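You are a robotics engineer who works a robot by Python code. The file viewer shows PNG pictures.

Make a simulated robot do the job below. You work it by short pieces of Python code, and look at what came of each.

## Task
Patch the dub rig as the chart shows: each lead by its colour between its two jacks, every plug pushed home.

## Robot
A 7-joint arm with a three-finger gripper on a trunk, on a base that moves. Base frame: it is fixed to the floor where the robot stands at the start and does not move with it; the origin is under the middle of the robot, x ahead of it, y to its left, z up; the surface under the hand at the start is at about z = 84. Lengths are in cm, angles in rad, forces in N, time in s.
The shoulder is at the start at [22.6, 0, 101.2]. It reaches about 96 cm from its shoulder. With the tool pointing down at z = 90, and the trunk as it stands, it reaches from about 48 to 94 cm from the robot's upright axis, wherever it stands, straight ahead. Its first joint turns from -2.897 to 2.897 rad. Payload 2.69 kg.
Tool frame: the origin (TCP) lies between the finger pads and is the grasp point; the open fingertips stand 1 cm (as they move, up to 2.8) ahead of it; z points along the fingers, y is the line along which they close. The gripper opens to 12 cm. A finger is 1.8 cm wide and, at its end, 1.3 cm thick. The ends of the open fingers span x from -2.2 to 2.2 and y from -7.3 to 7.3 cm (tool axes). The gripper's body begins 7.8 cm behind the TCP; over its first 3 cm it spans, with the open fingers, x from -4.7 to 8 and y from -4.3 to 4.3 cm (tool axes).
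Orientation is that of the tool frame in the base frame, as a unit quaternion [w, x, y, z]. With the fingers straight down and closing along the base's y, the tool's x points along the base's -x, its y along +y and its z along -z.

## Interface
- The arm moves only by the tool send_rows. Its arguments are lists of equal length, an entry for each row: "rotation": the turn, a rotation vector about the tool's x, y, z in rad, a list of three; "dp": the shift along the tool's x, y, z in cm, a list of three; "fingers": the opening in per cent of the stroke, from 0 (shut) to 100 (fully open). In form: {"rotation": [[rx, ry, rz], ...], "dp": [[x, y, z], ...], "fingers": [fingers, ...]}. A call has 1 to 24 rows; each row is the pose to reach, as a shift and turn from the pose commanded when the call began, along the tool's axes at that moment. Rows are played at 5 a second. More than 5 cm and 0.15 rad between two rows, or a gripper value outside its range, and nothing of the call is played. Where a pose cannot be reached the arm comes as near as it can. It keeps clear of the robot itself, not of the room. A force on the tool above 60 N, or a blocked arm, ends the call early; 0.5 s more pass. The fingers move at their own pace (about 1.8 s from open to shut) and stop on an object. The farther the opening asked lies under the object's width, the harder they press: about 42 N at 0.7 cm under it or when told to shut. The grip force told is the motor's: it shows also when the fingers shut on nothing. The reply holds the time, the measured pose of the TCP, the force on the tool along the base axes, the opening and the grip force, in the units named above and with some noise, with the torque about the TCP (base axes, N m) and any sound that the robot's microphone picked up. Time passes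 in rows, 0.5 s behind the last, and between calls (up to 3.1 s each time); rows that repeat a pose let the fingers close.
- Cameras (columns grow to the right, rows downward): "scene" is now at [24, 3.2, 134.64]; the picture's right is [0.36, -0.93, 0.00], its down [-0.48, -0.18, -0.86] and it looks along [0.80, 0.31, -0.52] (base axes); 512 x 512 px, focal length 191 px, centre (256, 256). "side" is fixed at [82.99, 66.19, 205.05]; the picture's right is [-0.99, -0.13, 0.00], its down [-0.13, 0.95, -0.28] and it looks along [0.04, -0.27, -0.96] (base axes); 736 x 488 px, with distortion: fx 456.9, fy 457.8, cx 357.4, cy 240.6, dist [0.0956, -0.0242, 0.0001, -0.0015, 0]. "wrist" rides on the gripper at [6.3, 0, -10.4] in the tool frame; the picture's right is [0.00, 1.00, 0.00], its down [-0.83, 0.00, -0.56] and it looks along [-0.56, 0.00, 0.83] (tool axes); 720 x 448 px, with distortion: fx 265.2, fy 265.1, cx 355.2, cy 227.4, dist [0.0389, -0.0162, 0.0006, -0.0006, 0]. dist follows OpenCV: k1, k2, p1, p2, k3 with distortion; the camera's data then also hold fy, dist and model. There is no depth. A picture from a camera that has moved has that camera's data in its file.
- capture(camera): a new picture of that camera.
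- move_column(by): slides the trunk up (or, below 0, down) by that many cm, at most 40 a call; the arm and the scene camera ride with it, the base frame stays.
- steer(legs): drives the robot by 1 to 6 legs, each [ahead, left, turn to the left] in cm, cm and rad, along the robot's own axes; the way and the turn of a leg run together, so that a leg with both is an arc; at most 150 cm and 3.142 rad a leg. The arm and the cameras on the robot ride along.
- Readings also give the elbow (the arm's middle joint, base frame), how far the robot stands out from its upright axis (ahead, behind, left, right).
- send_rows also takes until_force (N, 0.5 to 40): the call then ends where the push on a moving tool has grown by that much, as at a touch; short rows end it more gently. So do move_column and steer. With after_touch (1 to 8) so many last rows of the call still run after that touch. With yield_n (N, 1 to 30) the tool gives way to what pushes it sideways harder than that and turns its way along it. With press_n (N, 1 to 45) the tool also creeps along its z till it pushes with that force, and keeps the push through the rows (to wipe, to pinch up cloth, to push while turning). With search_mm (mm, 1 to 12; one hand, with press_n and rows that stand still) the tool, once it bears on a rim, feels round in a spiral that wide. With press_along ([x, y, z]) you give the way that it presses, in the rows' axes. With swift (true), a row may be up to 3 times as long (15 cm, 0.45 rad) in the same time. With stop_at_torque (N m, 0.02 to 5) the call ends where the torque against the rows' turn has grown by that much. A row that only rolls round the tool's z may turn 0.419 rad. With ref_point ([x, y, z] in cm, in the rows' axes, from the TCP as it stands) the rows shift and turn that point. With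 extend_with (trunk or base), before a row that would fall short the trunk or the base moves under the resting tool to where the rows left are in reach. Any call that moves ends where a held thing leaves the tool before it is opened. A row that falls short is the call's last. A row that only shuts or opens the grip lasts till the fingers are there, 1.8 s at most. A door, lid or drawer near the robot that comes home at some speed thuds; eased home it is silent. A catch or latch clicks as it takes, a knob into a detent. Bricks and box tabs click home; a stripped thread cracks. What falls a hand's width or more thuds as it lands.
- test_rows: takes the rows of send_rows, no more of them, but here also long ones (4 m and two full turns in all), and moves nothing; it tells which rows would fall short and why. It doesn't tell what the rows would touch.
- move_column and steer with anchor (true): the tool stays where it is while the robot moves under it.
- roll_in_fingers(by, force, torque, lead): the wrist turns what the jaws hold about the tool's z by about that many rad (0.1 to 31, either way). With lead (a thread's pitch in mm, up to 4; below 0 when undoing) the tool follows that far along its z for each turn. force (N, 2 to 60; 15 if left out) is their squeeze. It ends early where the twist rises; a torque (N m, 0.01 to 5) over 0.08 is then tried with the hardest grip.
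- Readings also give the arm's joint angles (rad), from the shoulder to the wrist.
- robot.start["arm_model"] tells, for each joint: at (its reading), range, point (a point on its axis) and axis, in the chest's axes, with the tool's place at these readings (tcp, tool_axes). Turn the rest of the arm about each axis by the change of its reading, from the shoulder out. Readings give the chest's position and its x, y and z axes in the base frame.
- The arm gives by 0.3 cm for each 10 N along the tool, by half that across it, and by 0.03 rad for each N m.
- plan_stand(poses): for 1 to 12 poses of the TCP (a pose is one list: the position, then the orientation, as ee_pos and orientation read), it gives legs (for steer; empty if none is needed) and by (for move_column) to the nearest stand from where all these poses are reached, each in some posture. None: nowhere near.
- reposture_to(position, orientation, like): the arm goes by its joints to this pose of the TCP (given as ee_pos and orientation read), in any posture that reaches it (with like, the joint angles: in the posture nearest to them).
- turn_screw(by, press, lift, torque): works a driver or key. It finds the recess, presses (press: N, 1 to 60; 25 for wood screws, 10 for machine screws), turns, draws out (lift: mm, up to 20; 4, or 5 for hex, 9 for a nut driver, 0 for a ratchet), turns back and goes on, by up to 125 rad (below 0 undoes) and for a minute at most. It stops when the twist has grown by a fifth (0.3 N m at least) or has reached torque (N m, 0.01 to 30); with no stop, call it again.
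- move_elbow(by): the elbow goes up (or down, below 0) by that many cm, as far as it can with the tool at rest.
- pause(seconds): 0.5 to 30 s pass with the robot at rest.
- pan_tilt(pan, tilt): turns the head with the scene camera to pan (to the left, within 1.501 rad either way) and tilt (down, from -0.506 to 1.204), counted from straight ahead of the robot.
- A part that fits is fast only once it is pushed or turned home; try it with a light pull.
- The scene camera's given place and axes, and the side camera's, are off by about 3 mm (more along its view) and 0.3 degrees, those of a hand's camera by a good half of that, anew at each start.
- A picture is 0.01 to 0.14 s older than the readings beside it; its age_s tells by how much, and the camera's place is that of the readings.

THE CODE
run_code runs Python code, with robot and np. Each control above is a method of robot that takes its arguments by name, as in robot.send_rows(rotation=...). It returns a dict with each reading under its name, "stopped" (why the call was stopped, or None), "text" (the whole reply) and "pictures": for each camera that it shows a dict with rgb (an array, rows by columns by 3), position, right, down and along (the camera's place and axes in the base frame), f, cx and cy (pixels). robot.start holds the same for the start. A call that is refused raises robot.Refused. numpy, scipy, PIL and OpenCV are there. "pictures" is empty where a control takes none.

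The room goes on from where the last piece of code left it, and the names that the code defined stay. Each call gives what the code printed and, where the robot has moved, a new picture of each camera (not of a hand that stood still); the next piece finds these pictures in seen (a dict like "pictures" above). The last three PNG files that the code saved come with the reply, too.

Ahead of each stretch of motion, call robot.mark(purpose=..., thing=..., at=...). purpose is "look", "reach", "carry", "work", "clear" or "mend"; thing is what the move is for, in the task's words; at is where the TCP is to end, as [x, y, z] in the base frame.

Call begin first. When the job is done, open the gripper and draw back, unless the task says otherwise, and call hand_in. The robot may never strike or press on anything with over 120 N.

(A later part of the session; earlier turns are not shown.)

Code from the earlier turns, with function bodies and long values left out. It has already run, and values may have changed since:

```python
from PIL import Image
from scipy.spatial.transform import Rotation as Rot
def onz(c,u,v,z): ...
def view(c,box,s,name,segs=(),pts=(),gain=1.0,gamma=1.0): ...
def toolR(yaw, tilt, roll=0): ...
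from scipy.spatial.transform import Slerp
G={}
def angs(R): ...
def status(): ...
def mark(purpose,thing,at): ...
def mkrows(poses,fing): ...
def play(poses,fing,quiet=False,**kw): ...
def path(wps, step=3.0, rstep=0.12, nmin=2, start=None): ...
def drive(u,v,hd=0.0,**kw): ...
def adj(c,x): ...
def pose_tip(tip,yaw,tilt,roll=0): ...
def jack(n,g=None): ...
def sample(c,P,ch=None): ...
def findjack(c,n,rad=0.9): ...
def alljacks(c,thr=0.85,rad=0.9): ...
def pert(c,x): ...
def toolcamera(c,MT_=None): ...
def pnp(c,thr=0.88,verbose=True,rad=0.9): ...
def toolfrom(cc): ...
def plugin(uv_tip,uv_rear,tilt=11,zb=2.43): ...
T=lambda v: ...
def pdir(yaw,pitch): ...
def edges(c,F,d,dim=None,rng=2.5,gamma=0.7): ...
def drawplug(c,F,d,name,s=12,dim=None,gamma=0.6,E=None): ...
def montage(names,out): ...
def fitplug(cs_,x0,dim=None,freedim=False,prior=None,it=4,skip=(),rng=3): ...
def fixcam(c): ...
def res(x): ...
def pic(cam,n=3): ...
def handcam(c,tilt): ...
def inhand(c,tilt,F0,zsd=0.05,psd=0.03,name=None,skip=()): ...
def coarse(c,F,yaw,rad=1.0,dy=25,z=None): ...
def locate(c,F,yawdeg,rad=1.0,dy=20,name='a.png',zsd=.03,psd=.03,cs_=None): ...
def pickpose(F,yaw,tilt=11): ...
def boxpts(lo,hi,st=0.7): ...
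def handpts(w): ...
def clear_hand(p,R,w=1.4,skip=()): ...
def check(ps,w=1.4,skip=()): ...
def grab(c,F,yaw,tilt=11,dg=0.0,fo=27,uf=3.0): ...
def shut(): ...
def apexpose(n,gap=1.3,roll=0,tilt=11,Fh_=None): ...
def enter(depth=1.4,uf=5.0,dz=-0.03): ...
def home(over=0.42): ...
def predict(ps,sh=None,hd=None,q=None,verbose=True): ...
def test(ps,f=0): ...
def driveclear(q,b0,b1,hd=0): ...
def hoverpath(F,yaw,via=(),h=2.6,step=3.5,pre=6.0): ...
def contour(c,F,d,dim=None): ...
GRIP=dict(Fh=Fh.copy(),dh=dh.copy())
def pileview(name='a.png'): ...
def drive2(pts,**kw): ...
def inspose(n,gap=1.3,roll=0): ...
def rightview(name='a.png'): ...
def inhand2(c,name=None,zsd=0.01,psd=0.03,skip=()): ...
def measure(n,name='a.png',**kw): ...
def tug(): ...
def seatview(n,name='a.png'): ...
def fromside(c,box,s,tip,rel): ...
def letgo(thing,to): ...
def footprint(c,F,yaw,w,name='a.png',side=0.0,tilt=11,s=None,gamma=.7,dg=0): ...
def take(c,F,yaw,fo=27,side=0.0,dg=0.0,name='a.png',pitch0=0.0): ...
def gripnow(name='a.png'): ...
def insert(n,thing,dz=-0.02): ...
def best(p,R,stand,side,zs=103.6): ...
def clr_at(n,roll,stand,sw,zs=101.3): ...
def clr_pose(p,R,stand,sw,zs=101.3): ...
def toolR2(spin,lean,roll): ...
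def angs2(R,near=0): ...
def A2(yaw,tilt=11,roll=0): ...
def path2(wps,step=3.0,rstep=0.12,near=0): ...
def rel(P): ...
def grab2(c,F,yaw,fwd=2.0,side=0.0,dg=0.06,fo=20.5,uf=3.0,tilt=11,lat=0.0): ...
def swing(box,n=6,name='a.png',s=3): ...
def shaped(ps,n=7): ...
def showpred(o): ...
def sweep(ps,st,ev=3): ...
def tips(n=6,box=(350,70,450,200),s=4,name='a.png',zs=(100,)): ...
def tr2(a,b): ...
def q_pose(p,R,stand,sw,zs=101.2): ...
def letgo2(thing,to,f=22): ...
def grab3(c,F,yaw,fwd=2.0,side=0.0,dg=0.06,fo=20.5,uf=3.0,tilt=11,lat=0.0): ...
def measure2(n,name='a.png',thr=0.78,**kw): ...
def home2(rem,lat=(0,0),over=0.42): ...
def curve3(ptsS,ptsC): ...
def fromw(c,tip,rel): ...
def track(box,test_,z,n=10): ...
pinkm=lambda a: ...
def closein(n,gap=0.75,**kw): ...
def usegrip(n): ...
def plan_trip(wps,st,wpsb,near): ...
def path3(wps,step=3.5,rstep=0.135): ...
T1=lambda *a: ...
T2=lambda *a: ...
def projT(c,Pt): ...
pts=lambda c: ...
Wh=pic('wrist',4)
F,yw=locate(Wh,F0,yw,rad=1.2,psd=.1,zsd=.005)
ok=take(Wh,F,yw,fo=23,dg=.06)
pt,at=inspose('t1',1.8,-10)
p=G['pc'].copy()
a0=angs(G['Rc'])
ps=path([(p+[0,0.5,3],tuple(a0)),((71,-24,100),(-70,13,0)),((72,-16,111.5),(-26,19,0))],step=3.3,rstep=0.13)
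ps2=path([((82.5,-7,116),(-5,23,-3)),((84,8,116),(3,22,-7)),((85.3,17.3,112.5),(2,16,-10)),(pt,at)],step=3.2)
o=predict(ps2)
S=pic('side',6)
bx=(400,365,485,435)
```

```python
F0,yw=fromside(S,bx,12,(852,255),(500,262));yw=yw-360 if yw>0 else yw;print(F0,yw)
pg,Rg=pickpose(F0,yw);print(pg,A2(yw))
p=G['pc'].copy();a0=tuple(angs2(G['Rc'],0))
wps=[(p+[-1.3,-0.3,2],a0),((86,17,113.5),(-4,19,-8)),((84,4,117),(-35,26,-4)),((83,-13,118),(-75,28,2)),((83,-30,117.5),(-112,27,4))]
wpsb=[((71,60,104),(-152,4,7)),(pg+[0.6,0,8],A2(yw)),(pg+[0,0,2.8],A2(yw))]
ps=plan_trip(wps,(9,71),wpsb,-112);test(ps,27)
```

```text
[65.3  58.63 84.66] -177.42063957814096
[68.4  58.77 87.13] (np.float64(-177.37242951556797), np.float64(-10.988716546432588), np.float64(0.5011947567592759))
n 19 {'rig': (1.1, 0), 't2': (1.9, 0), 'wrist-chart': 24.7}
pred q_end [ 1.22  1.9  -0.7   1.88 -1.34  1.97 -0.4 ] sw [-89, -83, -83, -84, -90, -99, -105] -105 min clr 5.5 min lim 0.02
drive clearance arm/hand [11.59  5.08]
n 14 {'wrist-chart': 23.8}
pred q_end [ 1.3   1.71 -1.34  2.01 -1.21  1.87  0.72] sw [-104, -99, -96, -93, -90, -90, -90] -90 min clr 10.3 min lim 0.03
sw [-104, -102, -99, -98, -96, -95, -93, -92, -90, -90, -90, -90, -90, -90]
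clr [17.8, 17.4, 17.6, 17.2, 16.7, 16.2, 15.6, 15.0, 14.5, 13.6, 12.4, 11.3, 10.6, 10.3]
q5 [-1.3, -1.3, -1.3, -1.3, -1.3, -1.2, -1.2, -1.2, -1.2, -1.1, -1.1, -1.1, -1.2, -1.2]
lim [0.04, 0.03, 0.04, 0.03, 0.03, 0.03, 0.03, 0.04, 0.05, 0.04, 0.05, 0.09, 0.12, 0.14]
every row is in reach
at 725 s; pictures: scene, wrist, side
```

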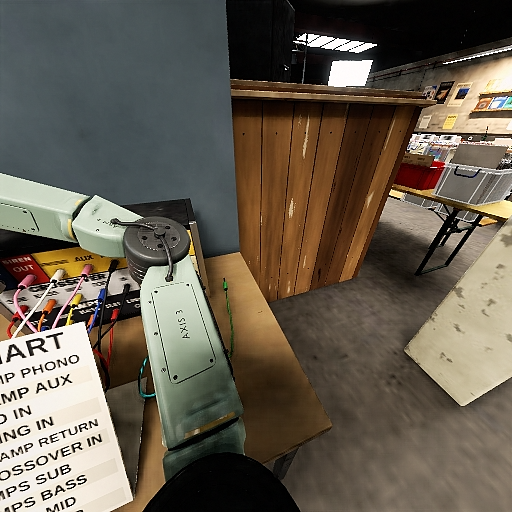

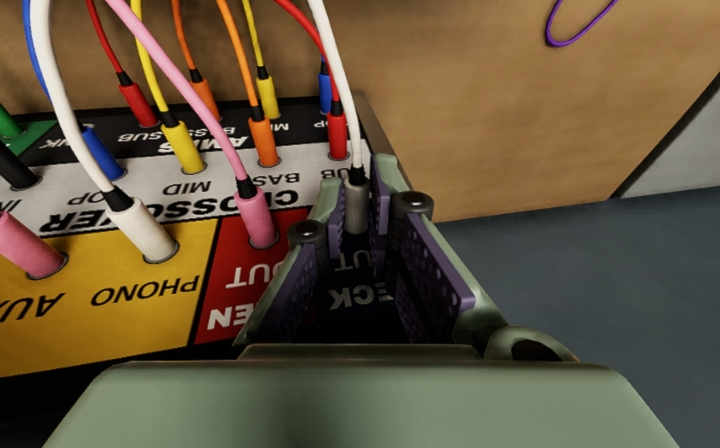

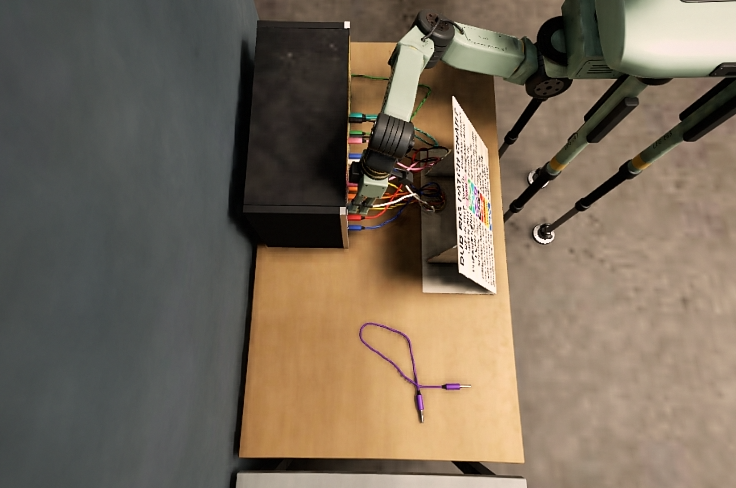

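```python
letgo('white lead, second plug',(86,17,113.5))
p=G['pc'].copy()
wps=[(p+[-1.3,-0.3,2],a0),((86,17,113.5),(-4,19,-8)),((84,4,117),(-35,26,-4)),((83.5,-13,118.5),(-75,29,2)),((84,-30,118.3),(-112,28,4))]
ps=path2(wps,step=3.5,rstep=0.13)
mark('reach','purple lead, first plug',pg)
play(ps,27)
assert np.linalg.norm(G['p']-G['pc'])<0.8
driveclear(G['q'],G['base'],(9,71))
drive(9,71,0)
psb=path2(wpsb,step=3.5,rstep=0.13,near=-112);check(psb,3.2);ob=predict(psb)
assert len(ob)==len(psb) and min(x[2] for x in ob)>5
play(psb,27)
Wh=pic('wrist',4);F,yw=locate(Wh,F0,yw,rad=1.2,psd=.1,zsd=.005)
```

```text
t=730.5 stop=None p=[ 84.21 -29.98 118.12] ang=[-112.62   -7.2   -27.15] err=[ 0.21  0.02 -0.18] w=3.19 gf=0.0 F=[-0.7   0.89 -0.3 ] M=[ 0.01 -0.01  0.02]
   q=[ 1.29  1.97 -0.76  1.84 -1.29  1.86 -0.45] sw=-98 E=[ 53.94 -50.74 117.84] W=[ 73.16 -28.71 139.14] sh=[ 42.7  -20.56 101.36] hd=-0.002 clr=13.0
    {"joints allow a turn about the tool's z of": [0.524, -2.443]}
drive clearance arm/hand [13.08  6.56]
t=737.8 stop=None p=[ 72.81  62.04 118.24] ang=[-112.15   -7.33  -27.08] err=[0. 0. 0.] w=3.19 gf=0.2 F=[0.07 0.6  0.  ] M=[ 0.01 -0.02 -0.03]
   q=[ 1.29  1.97 -0.76  1.84 -1.29  1.86 -0.45] sw=-98 E=[ 42.94  40.98 117.8 ] W=[ 61.85  63.28 139.11] sh=[ 31.28  71.   101.33] hd=0.012 clr=19.9
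n 14 {'wrist-chart': 23.8}
pred q_end [ 1.33  1.81 -1.41  2.   -1.16  1.77  0.68] sw [-97, -92, -89, -86, -83, -83, -83] -83 min clr 11.6 min lim 0.13
t=741.6 stop=None p=[68.4  58.62 90.1 ] ang=[-177.36   11.07   -0.12] err=[ 0.   -0.15  0.17] w=3.19 gf=0.1 F=[ 0.06 -0.31  0.6 ] M=[ 0.01  0.01 -0.04]
   q=[ 1.33  1.85 -1.43  1.99 -1.15  1.74  0.66] sw=-81 E=[ 43.21  38.47 111.72] W=[ 73.02  58.91 113.14] sh=[ 31.27  70.99 101.33] hd=0.012 clr=12.0
    {"joints allow a turn about the tool's z of": [1.047, -3.665]}
plug F [65.01 58.49 84.66] yaw,pitch [-177.17   -3.26] rms 0.4
at 742 s; pictures: scene, wrist, side, a.png
```

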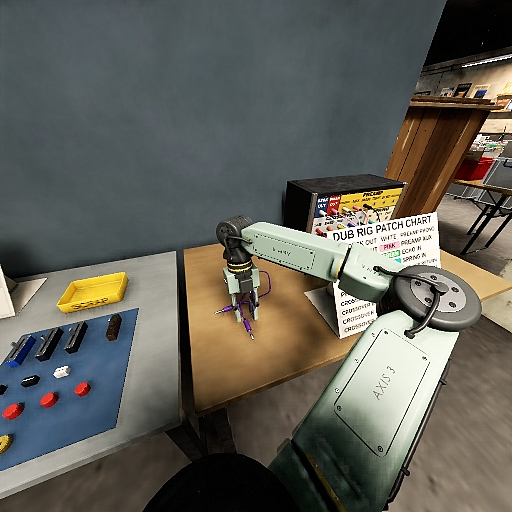

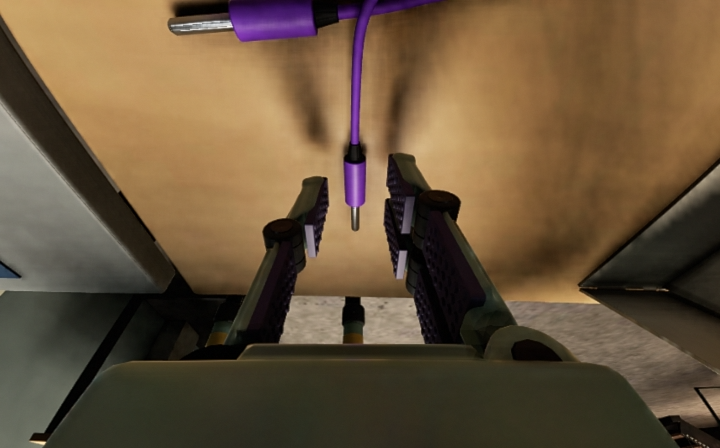

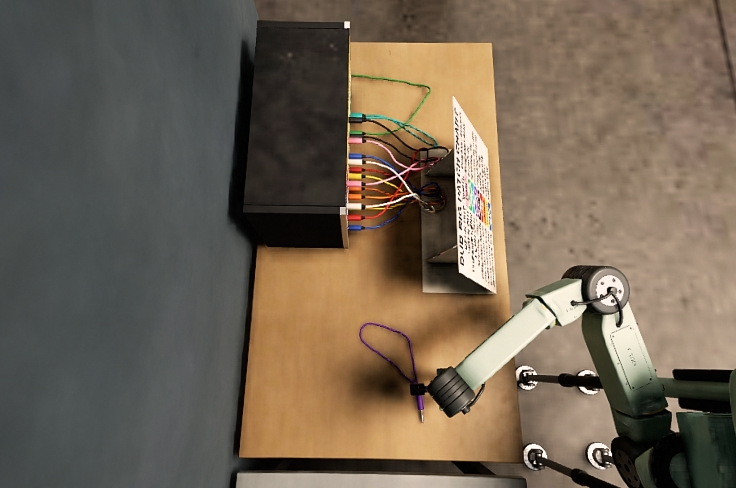

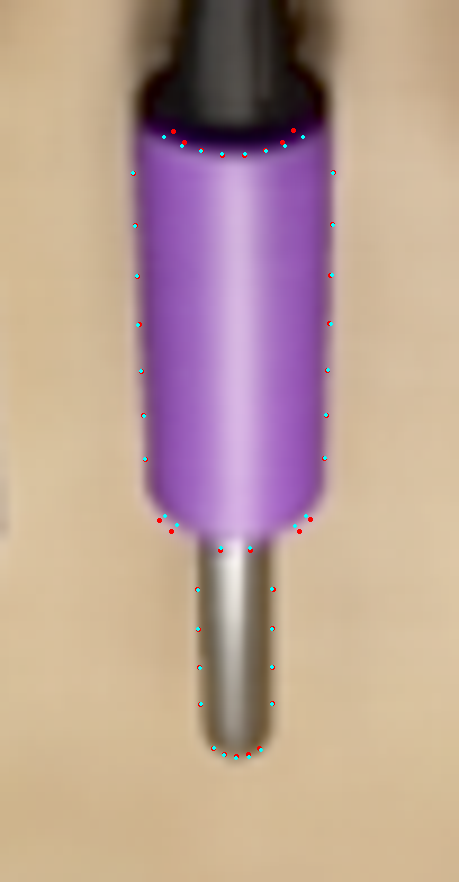

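```python
G['colour']=False
F,yw=locate(Wh,F,yw,rad=.5,psd=.1,zsd=.005,name='b.png')
ok=take(Wh,F,yw,fo=27,dg=.06);print(ok,GRIP)
G['colour']=True
```

```text
plug F [65.09 58.49 84.66] yaw,pitch [-177.16   -1.  ] rms 0.21
delta [-0.09  0.11 -2.7 ]
touch [68.25 58.75 87.15] [-0.4   0.05  0.4 ]
t=745.6 stop=None p=[68.2  58.78 87.14] ang=[-177.49   10.93    0.09] err=[-0.05  0.03  0.12] w=1.41 gf=41.9 F=[ 0.43 -0.66  0.9 ] M=[-0.06 -0.   -0.01]
   q=[ 1.33  1.81 -1.48  2.02 -1.19  1.7   0.67] sw=-81 E=[ 43.21  38.08 110.37] W=[ 72.78  58.92 110.41] sh=[ 31.26  71.   101.34] hd=0.012 clr=11.3
    {"joints allow a turn about the tool's z of": [1.396, -3.665]}
in hand: F [-2.47 -0.    2.89] yaw,pitch [ 0.09 -1.14] dz -0.0 rms 0.19
True {'Fh': array([-2.47, -0.  ,  2.89]), 'dh': array([-0.98,  0.  ,  0.21])}
at 746 s; pictures: scene, wrist, side, b.png, a.png
```

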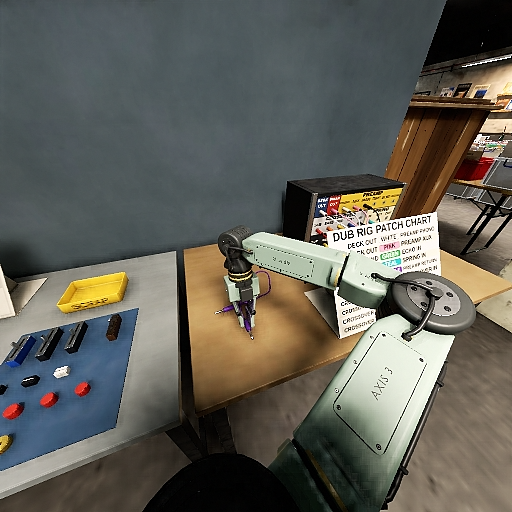

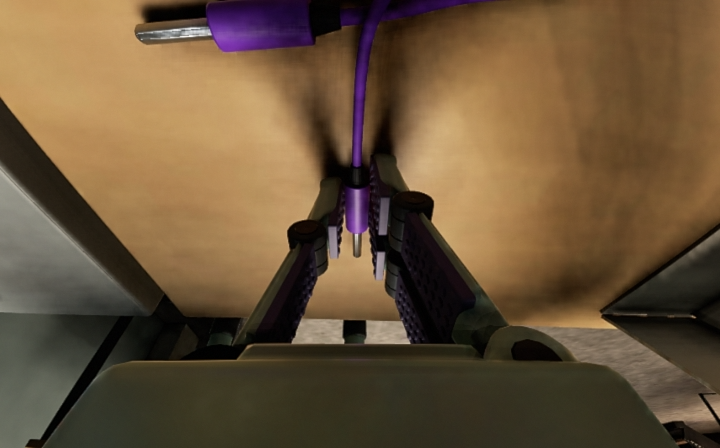

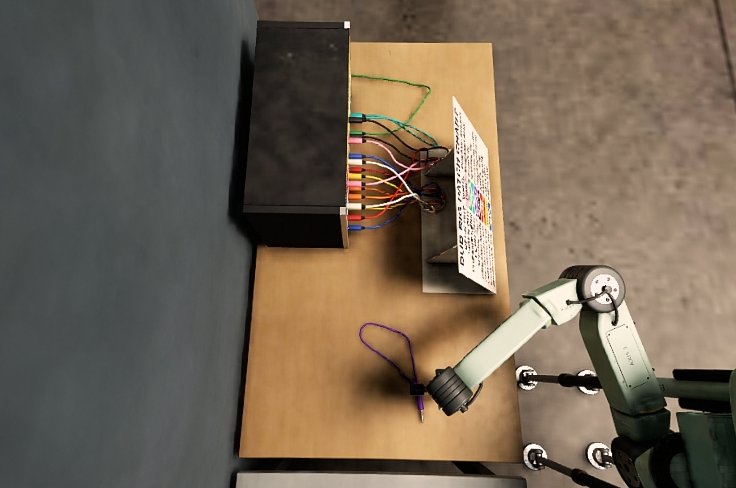

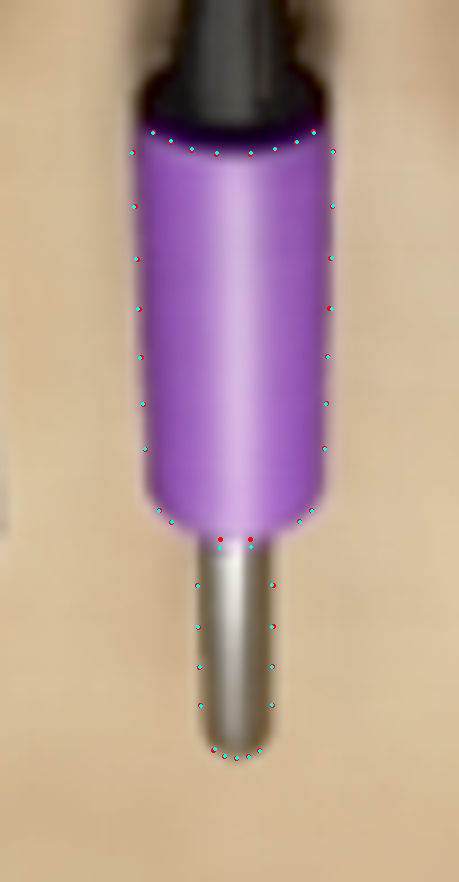

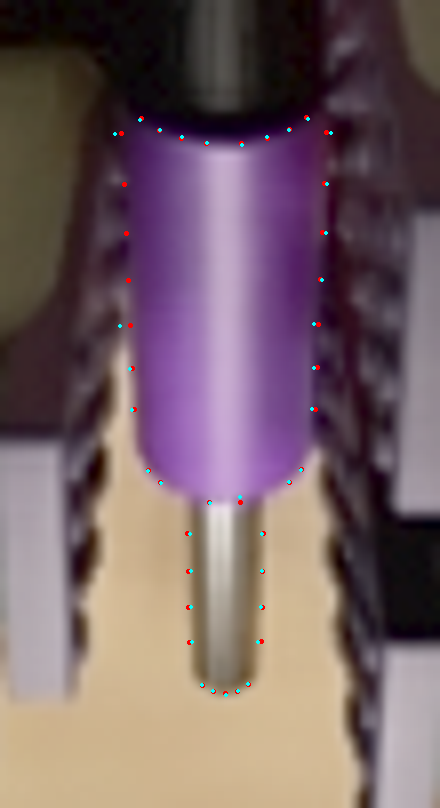

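```python
p=G['pc'].copy()
wps=[(p+[0.3,0,3],G['Rc']),((71,58,97),T2(-158,-2,0)),((75,56,108),T2(-122,14,2)),((77.5,54.5,119),T2(-82,33,7)),((77,53.5,130),T1(-38,50,-12)),((74.5,52.5,140.5),T1(-22,76,-2))]
pa=path3(wps,3.8,0.142);print(len(pa));check(pa);o=predict(pa)
sl=Slerp([0,1],Rot.from_matrix([T1(-22,76,-2),T1(-18,92,0)]))
pb=[(np.array([74.5,52.5,140.5])+np.array([-1.5,0,9.0])*t,sl(t).as_matrix()) for t in np.arange(1,13)/12]
sv=(G['pc'],G['Rc']);G['pc'],G['Rc']=pb[-1]
pc_=path3([((71.6,52.5,157),T1(-18,103,0)),((70.8,53,163.4),T1(-19,111,0))],2.6,0.12);G['pc'],G['Rc']=sv
full=pa[:-1]+pb+pc_;print(len(full));test(full[1::2]+[full[-1]],0)
```

```text
26
n 26 {'wrist-chart': 23.7}
pred q_end [ 1.51  2.08 -0.57  1.77 -1.84  1.51 -2.25] sw [-81, -85, -91, -97, -100, -91, -99] -100 min clr 11.6 min lim 0.02
44
every row is in reach
at 746 s; pictures: scene, wrist, side
```

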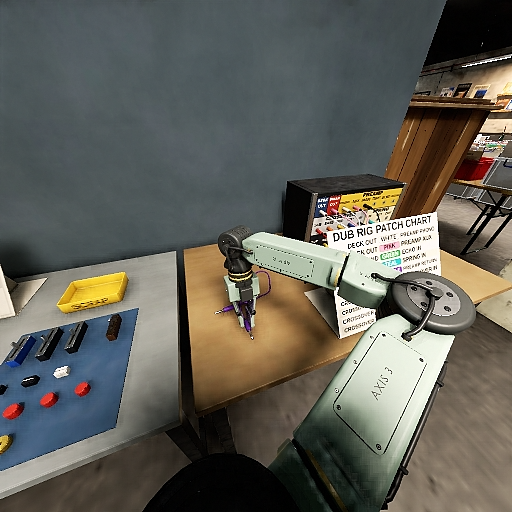

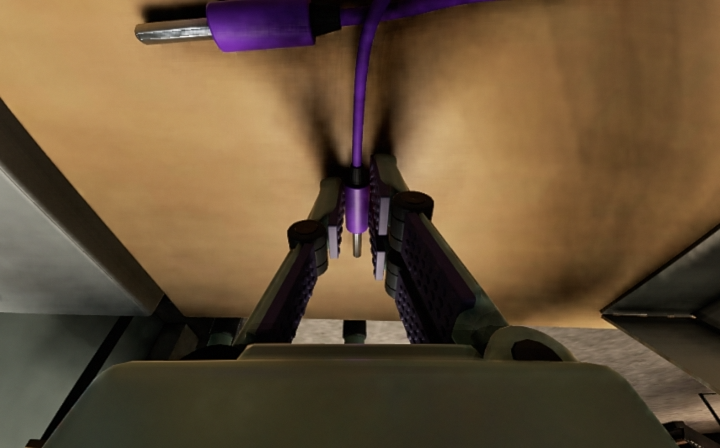

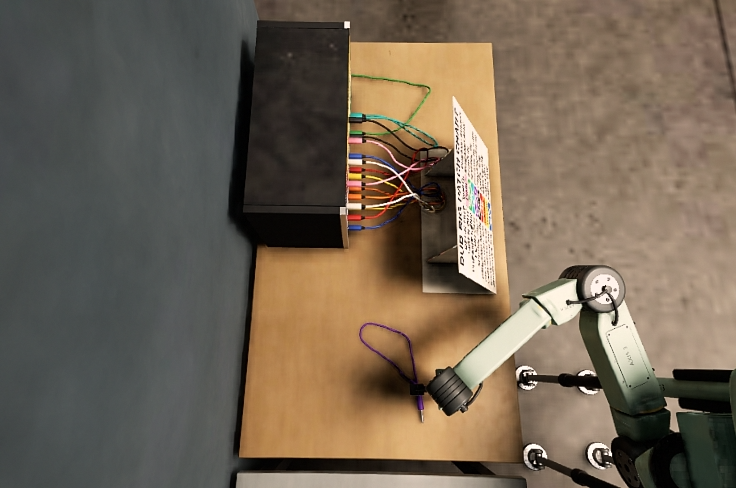

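```python
pt,at=inspose('m7',1.7,-10)
mark('carry','purple lead, first plug',pt)
play(full[:24],0)
assert np.linalg.norm(G['p']-G['pc'])<0.8
play(full[24:],0)
ims=[]
for k in range(8):
    c=pic('side',1);ims.append(np.array(Image.fromarray(c['rgb']).crop((370,290,510,410)).resize((420,360),Image.BICUBIC)))
Image.fromarray(np.vstack([np.hstack(ims[:4]),np.hstack(ims[4:])])).save('a.png')
```

```text
t=750.9 stop=None p=[ 75.24  52.59 137.14] ang=[-26.67  67.51  -4.99] err=[-0.26 -0.24  0.09] w=1.41 gf=42.2 F=[ 0.81 -0.8  -0.5 ] M=[0.   0.   0.01]
   q=[ 1.32  2.03 -0.56  1.74 -1.92  1.76 -2.21] sw=-108 E=[ 41.1   41.55 119.86] W=[ 55.53  61.72 146.19] sh=[ 31.27  70.99 101.29] hd=0.012 clr=19.9
    {"joints allow a turn about the tool's z of": [5.236, 0.0]}
t=755.5 stop=None p=[ 70.45  52.73 163.47] ang=[-19.14 111.27  -0.33] err=[-0.35 -0.27  0.07] w=1.41 gf=42.0 F=[ 0.23 -0.63 -0.2 ] M=[-0.   -0.01  0.  ]
   q=[ 1.17  2.11 -0.33  1.48 -2.4   1.29 -2.57] sw=-132 E=[ 44.    44.83 122.75] W=[ 49.93  59.96 155.07] sh=[ 31.26  71.   101.28] hd=0.012 clr=19.9
    {"joints allow a turn about the tool's z of": [5.934, 0.0]}
at 757 s; pictures: scene, wrist, side, a.png
```

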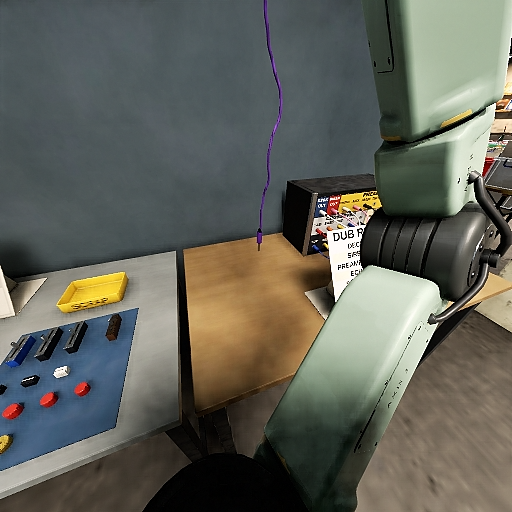

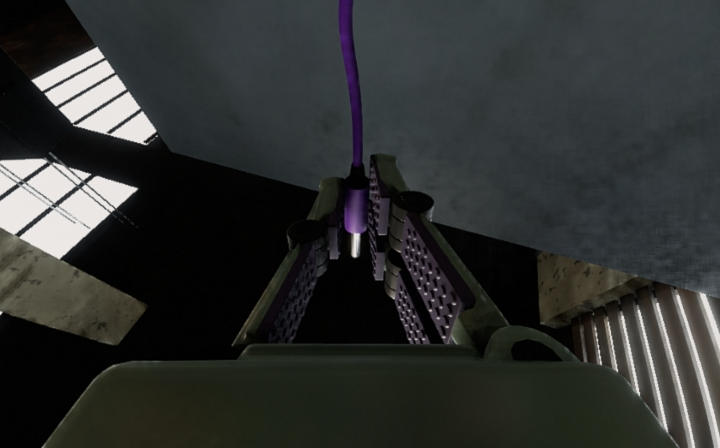

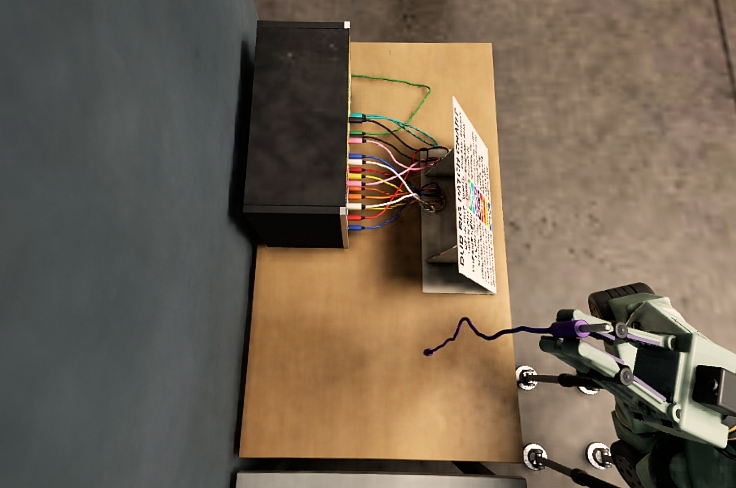

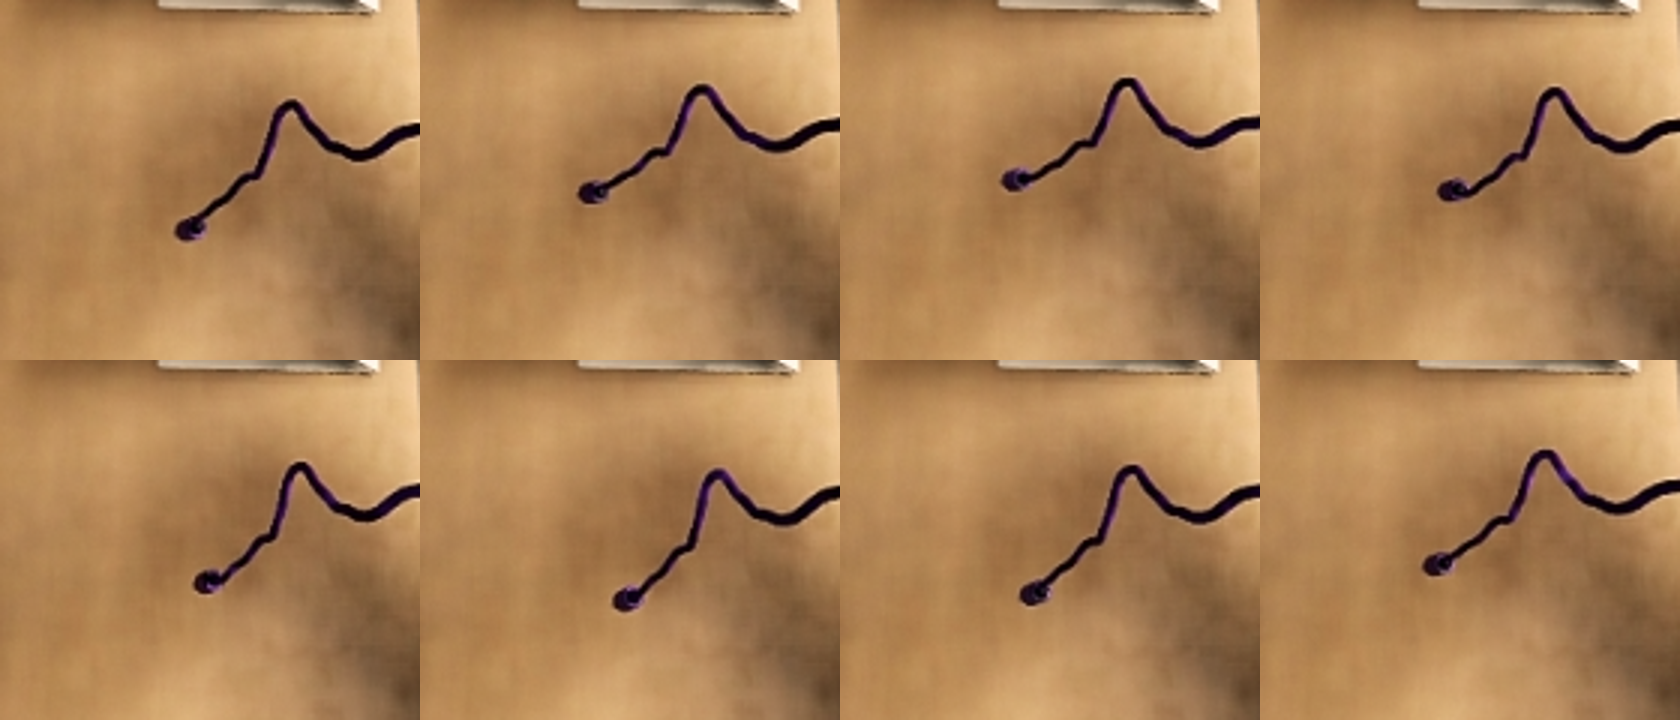

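```python
S=pic('side',1);print(onz(S,433,360,106))
driveclear(G['q'],G['base'],(11.5,-15))
drive(11.5,-15,0)
ims=[]
for k in range(4):
    c=pic('side',1);ims.append(np.array(Image.fromarray(c['rgb']).crop((340,0,520,240)).resize((450,600),Image.BICUBIC)))
Image.fromarray(np.hstack(ims)).save('a.png')
st=(*G['base'],G['hd'])
for roll in (-14,-10,-6,0):
    pt,at=inspose('m7',0,roll);R=toolR(*np.radians(at));h=clear_hand(pt+[3,0,0],R,1.4);h2=clear_hand(pt+[3,0,0],R,3.2)
    print(roll,np.round(pt,1),at,{k:round(float(v),1) for k,v in h.items() if v<4},{k:round(float(v),1) for k,v in h2.items() if v<4},[clr_at('m7',roll,st,sw) for sw in (-80,-95)])
```

```text
[ 74.55  52.95 106.  ]
drive clearance arm/hand [17.82 40.65]
t=767.7 stop=None p=[ 73.31 -32.09 163.35] ang=[-19.5  111.22  -0.23] err=[0. 0. 0.] w=1.41 gf=42.0 F=[-0.16 -0.48 -1.5 ] M=[0.01 0.01 0.02]
   q=[ 1.12  2.1  -0.31  1.48 -2.44  1.32 -2.6 ] sw=-136 E=[ 48.07 -39.38 122.31] W=[ 52.74 -24.6  154.99] sh=[ 34.1  -13.51 101.23] hd=0.010 clr=17.8
-14 [ 87.6 -15.2  98.9] (0, 12.137813403610792, -14) {'rig': 0.1, 'm6': 2.8} {'rig': 0.1, 'm6': 1.9} [(17.4, 6.3, 0.22), (15.7, 6.3, 0.4)]
-10 [ 87.6 -15.   98.9] (0, 12.137813403610792, -10) {'rig': 0.1, 'm6': 2.8} {'rig': 0.1, 'm6': 1.9} [(17.4, 6.5, 0.21), (15.7, 6.5, 0.39)]
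-6 [ 87.6 -14.9  99. ] (0, 12.137813403610792, -6) {'rig': 0.1, 'm6': 2.9} {'rig': 0.1, 'm6': 2.0} [(17.3, 6.7, 0.21), (15.6, 6.7, 0.34)]
0 [ 87.6 -14.6  99. ] (0, 12.137813403610792, 0) {'rig': 0.1, 'm6': 2.9} {'rig': 0.1, 'm6': 2.0} [(17.2, 6.8, 0.21), (15.5, 6.8, 0.26)]
at 769 s; pictures: scene, wrist, side, a.png
```

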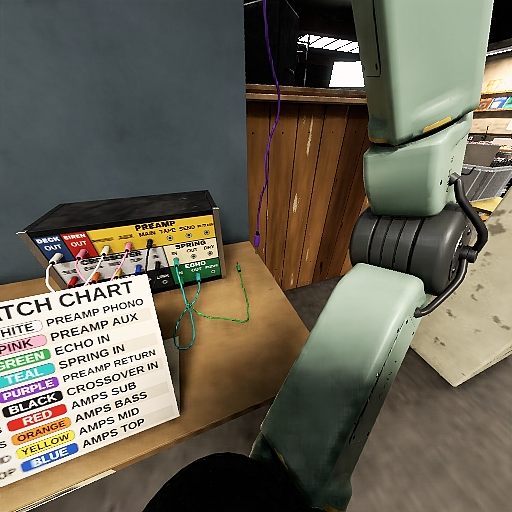

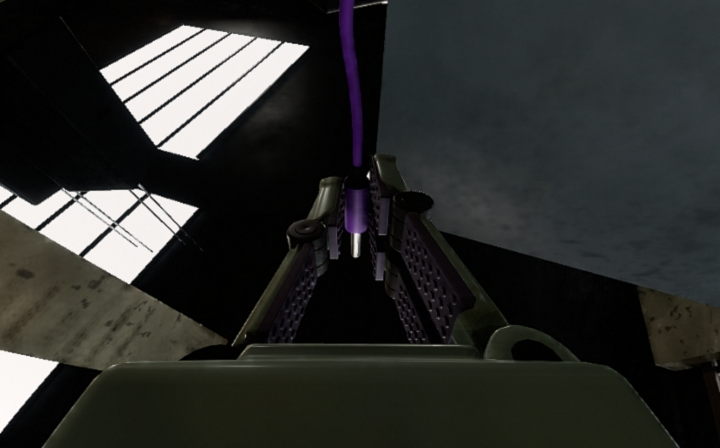

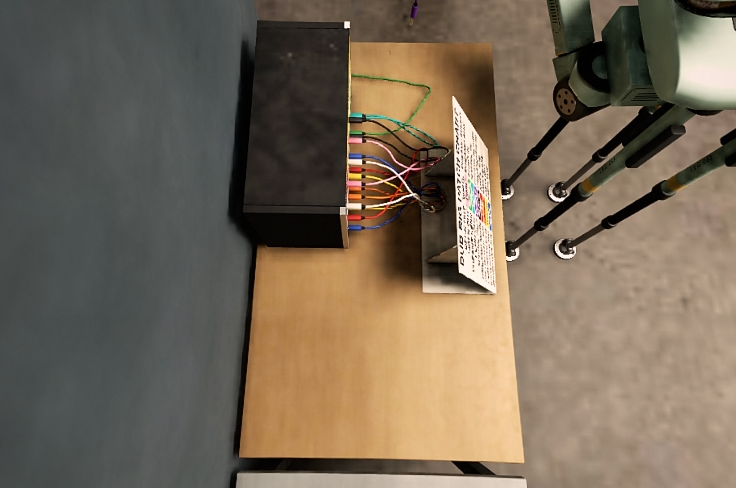

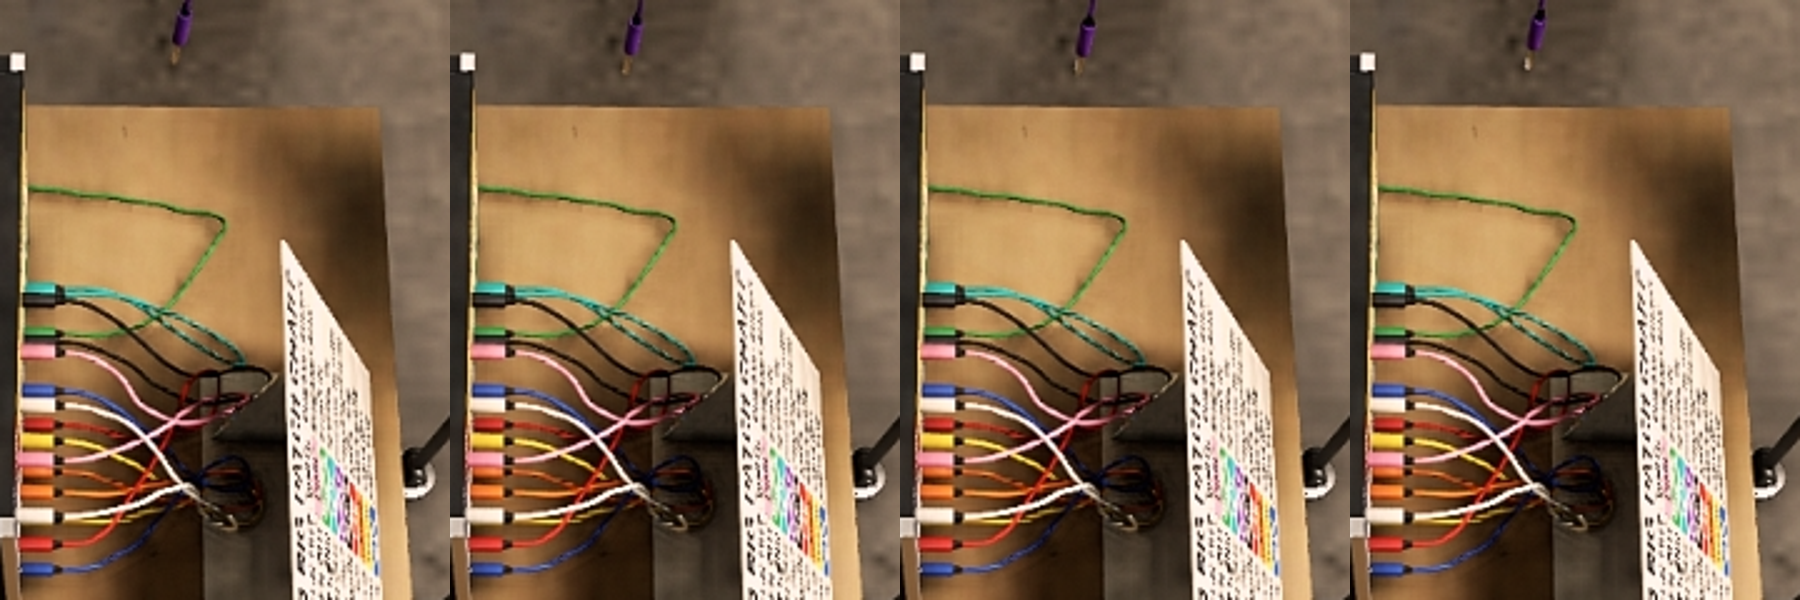

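```python
ps=shaped(path([((62,-33.8,152),(-28,98,0)),((61,-34,145),(-27,90,0)),((65,-31.5,139.5),(-21,80,0)),((72,-24,131.5),(-10,66,0)),((78,-14.5,122.5),(0,50,0))],step=3.6,rstep=0.135))
print(len(ps));o=predict(ps);ps=ps[-24:]
rt=robot.test_rows(**mkrows(ps,[0]*24));print(rt['text'][:300])
if 'every row is in reach' in rt['text']:
    play(ps,0)
    S=pic('side',4);view(S,(345,20,505,200),5.5,'a.png',gamma=0.8)
```

```text
24
pred q_end [ 0.97  1.82 -0.58  2.01 -1.71  1.93 -2.17] sw [-136, -139, -151, -143, -124, -115] -113 min clr 17.0 min lim 0.02
every row is in reach
t=774.5 stop=None p=[ 78.02 -14.25 122.54] ang=[ 0.25 50.17 -0.23] err=[0.02 0.25 0.04] w=1.41 gf=41.4 F=[ 0.19 -0.12 -0.1 ] M=[-0.01  0.01 -0.03]
   q=[ 1.17  1.96 -0.67  2.   -1.55  1.7  -2.16] sw=-97 E=[ 49.11 -42.19 117.35] W=[ 59.96 -14.35 137.75] sh=[ 34.1  -13.52 101.19] hd=0.010 clr=17.8
    {"joints allow a turn about the tool's z of": [5.061, -0.698]}
at 775 s; pictures: scene, wrist, side, a.png
```

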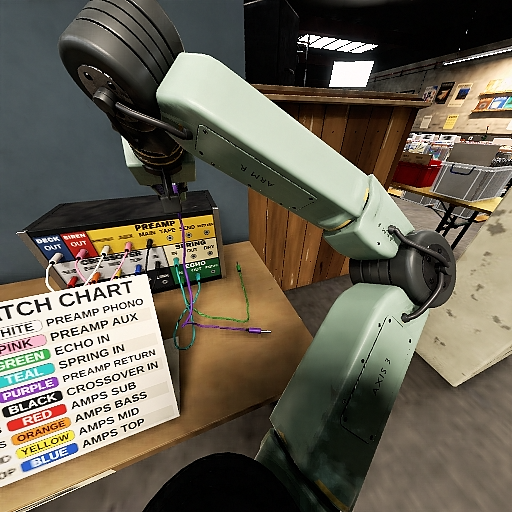

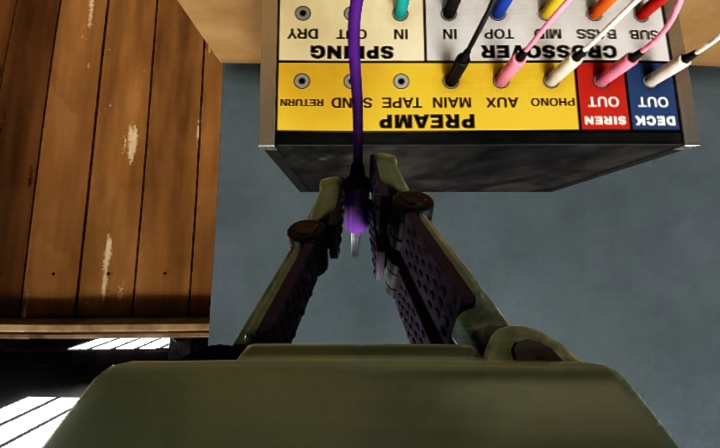

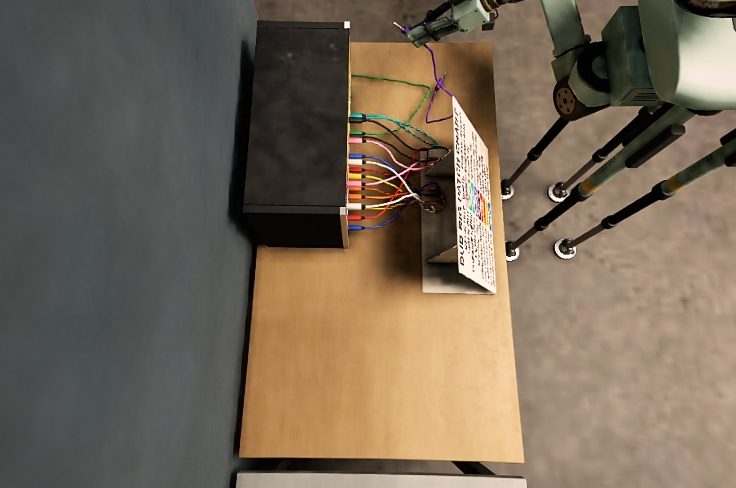

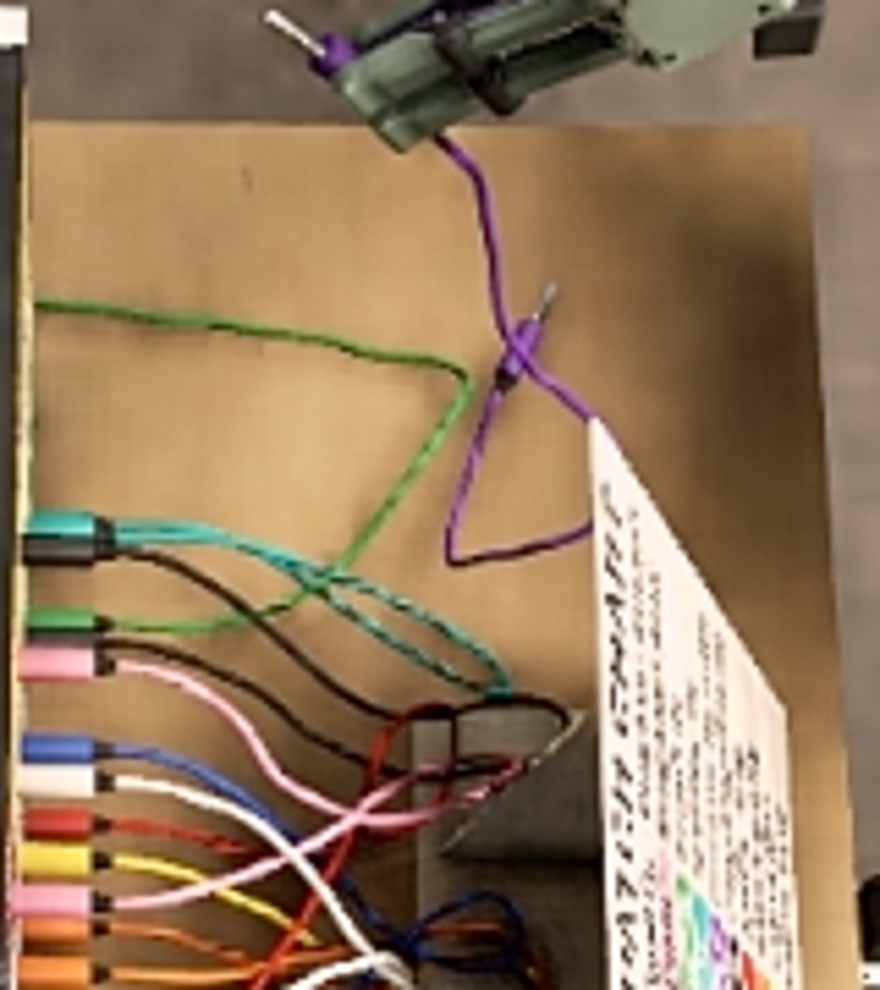

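```python
pt,at=inspose('m7',1.8,-8)
ps=path([((82,-13.8,113),(0,32,-3)),((85,-14.8,104.5),(0,17,-7)),(pt,at)],step=3.0)
check(ps);o=predict(ps)
play(ps,0)
m=measure2('m7',thr=0.85,skip=('bs',));m1=G['m'].copy();usegrip('m7')
```

```text
n 10 {'rig': (4.9, 9), 'm6': (3.1, 9), 'wrist-chart': 19.4}
pred q_end [ 0.97  1.68 -1.12  1.76 -1.44  1.74 -2.28] sw [-97, -97, -97, -97, -99, -100, -102, -102, -102, -102] -102 min clr 9.5 min lim 0.22
t=776.9 stop=None p=[ 85.89 -14.78  99.18] ang=[ 0.06 12.35 -8.03] err=[0.13 0.16 0.22] w=1.41 gf=42.0 F=[-0.49 -0.75 -0.3 ] M=[-0.01 -0.02 -0.02]
   q=[ 0.98  1.72 -1.15  1.76 -1.41  1.71 -2.28] sw=-99 E=[ 56.85 -40.84 107.84] W=[ 80.85 -17.77 122.  ] sh=[ 34.1  -13.52 101.2 ] hd=0.010 clr=9.6
    {"joints allow a turn about the tool's z of": [5.411, -0.698]}
pnp ['b5', 'b8', 'm7'] corr [ 0.11 -0.04  0.04] [ 0.06 -0.15 -0.07] rms px 0.08
in hand: F [-2.47 -0.07  2.89] yaw,pitch [-1.27 -1.07] was [-2.47 -0.    2.89] [ 0.09 -1.14] rms 0.23
tool [ 85.72 -14.67  99.08] [ 0.5  12.51 -8.27] jack-apex [ 1.83 -0.18 -0.15] plug yaw,pitch [-0.83  0.26]
m [ 1.84 -0.32 -0.17]
at 777 s; pictures: scene, wrist, side, a.png
```

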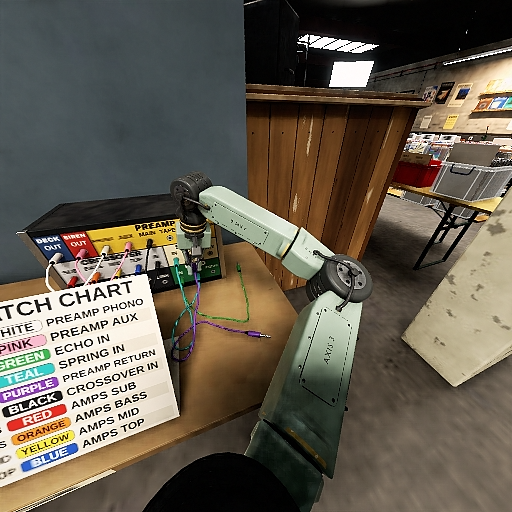

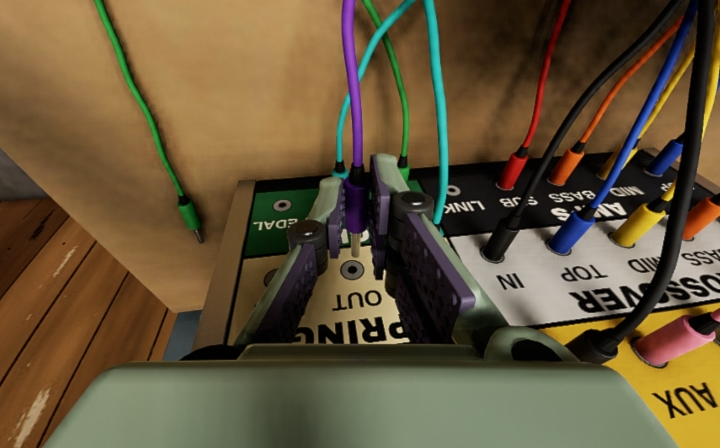

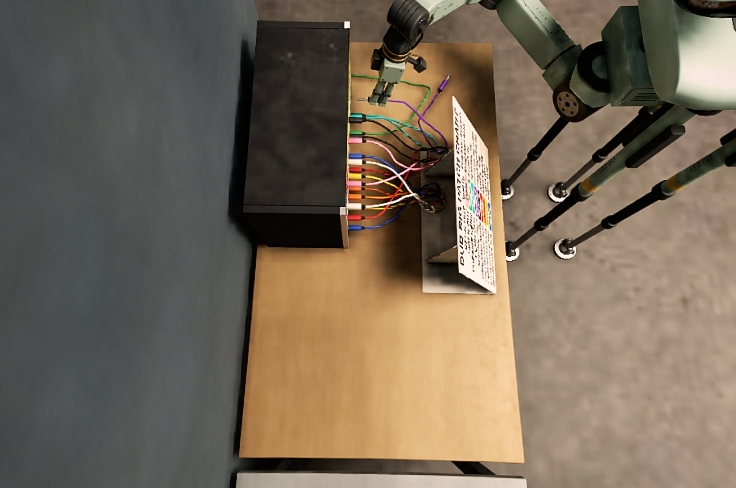

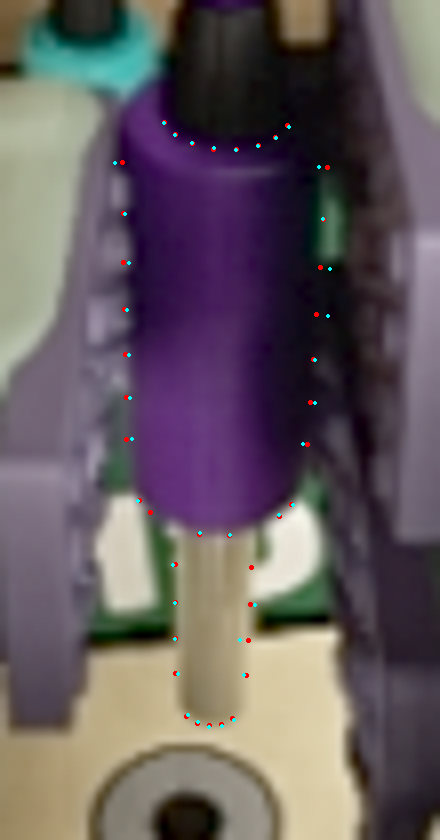

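```python
G['m']=m1
print(insert('m7','purple lead, first plug',dz=0.0));status()
S=pic('side',6);bx=(415,58,475,118);view(S,bx,14,'b.png',gamma=0.8)
```

```text
enter: stopped None depth 0.86 F [-1.54 -0.22 -1.2 ] M [-0.02  0.02 -0.04] None
home: stopped None short -0.02 F [-16.51  -2.46   0.2 ] M [-0.06  0.44  0.1 ] heard snap
tug: F [ 2.34 -0.68  1.7 ] moved -0.22 None
barrel front - jack [0.02 0.04 0.02]
True
t=781.9 stop=None p=[ 90.53 -15.05  99.08] ang=[ 0.05 12.12 -8.05] err=[0.04 0.07 0.28] w=1.41 gf=42.1 F=[ 2.34 -0.68  1.7 ] M=[0.02 0.11 0.09]
   q=[ 0.89  1.73 -1.19  1.57 -1.44  1.7  -2.38] sw=-99 E=[ 59.31 -38.53 108.23] W=[ 85.8  -18.05 121.92] sh=[ 34.14 -13.5  101.23] hd=0.010 clr=5.9
    {"joints allow a turn about the tool's z of": [5.411, -0.524]}
at 782 s; pictures: scene, wrist, side, a.png, b.png
```

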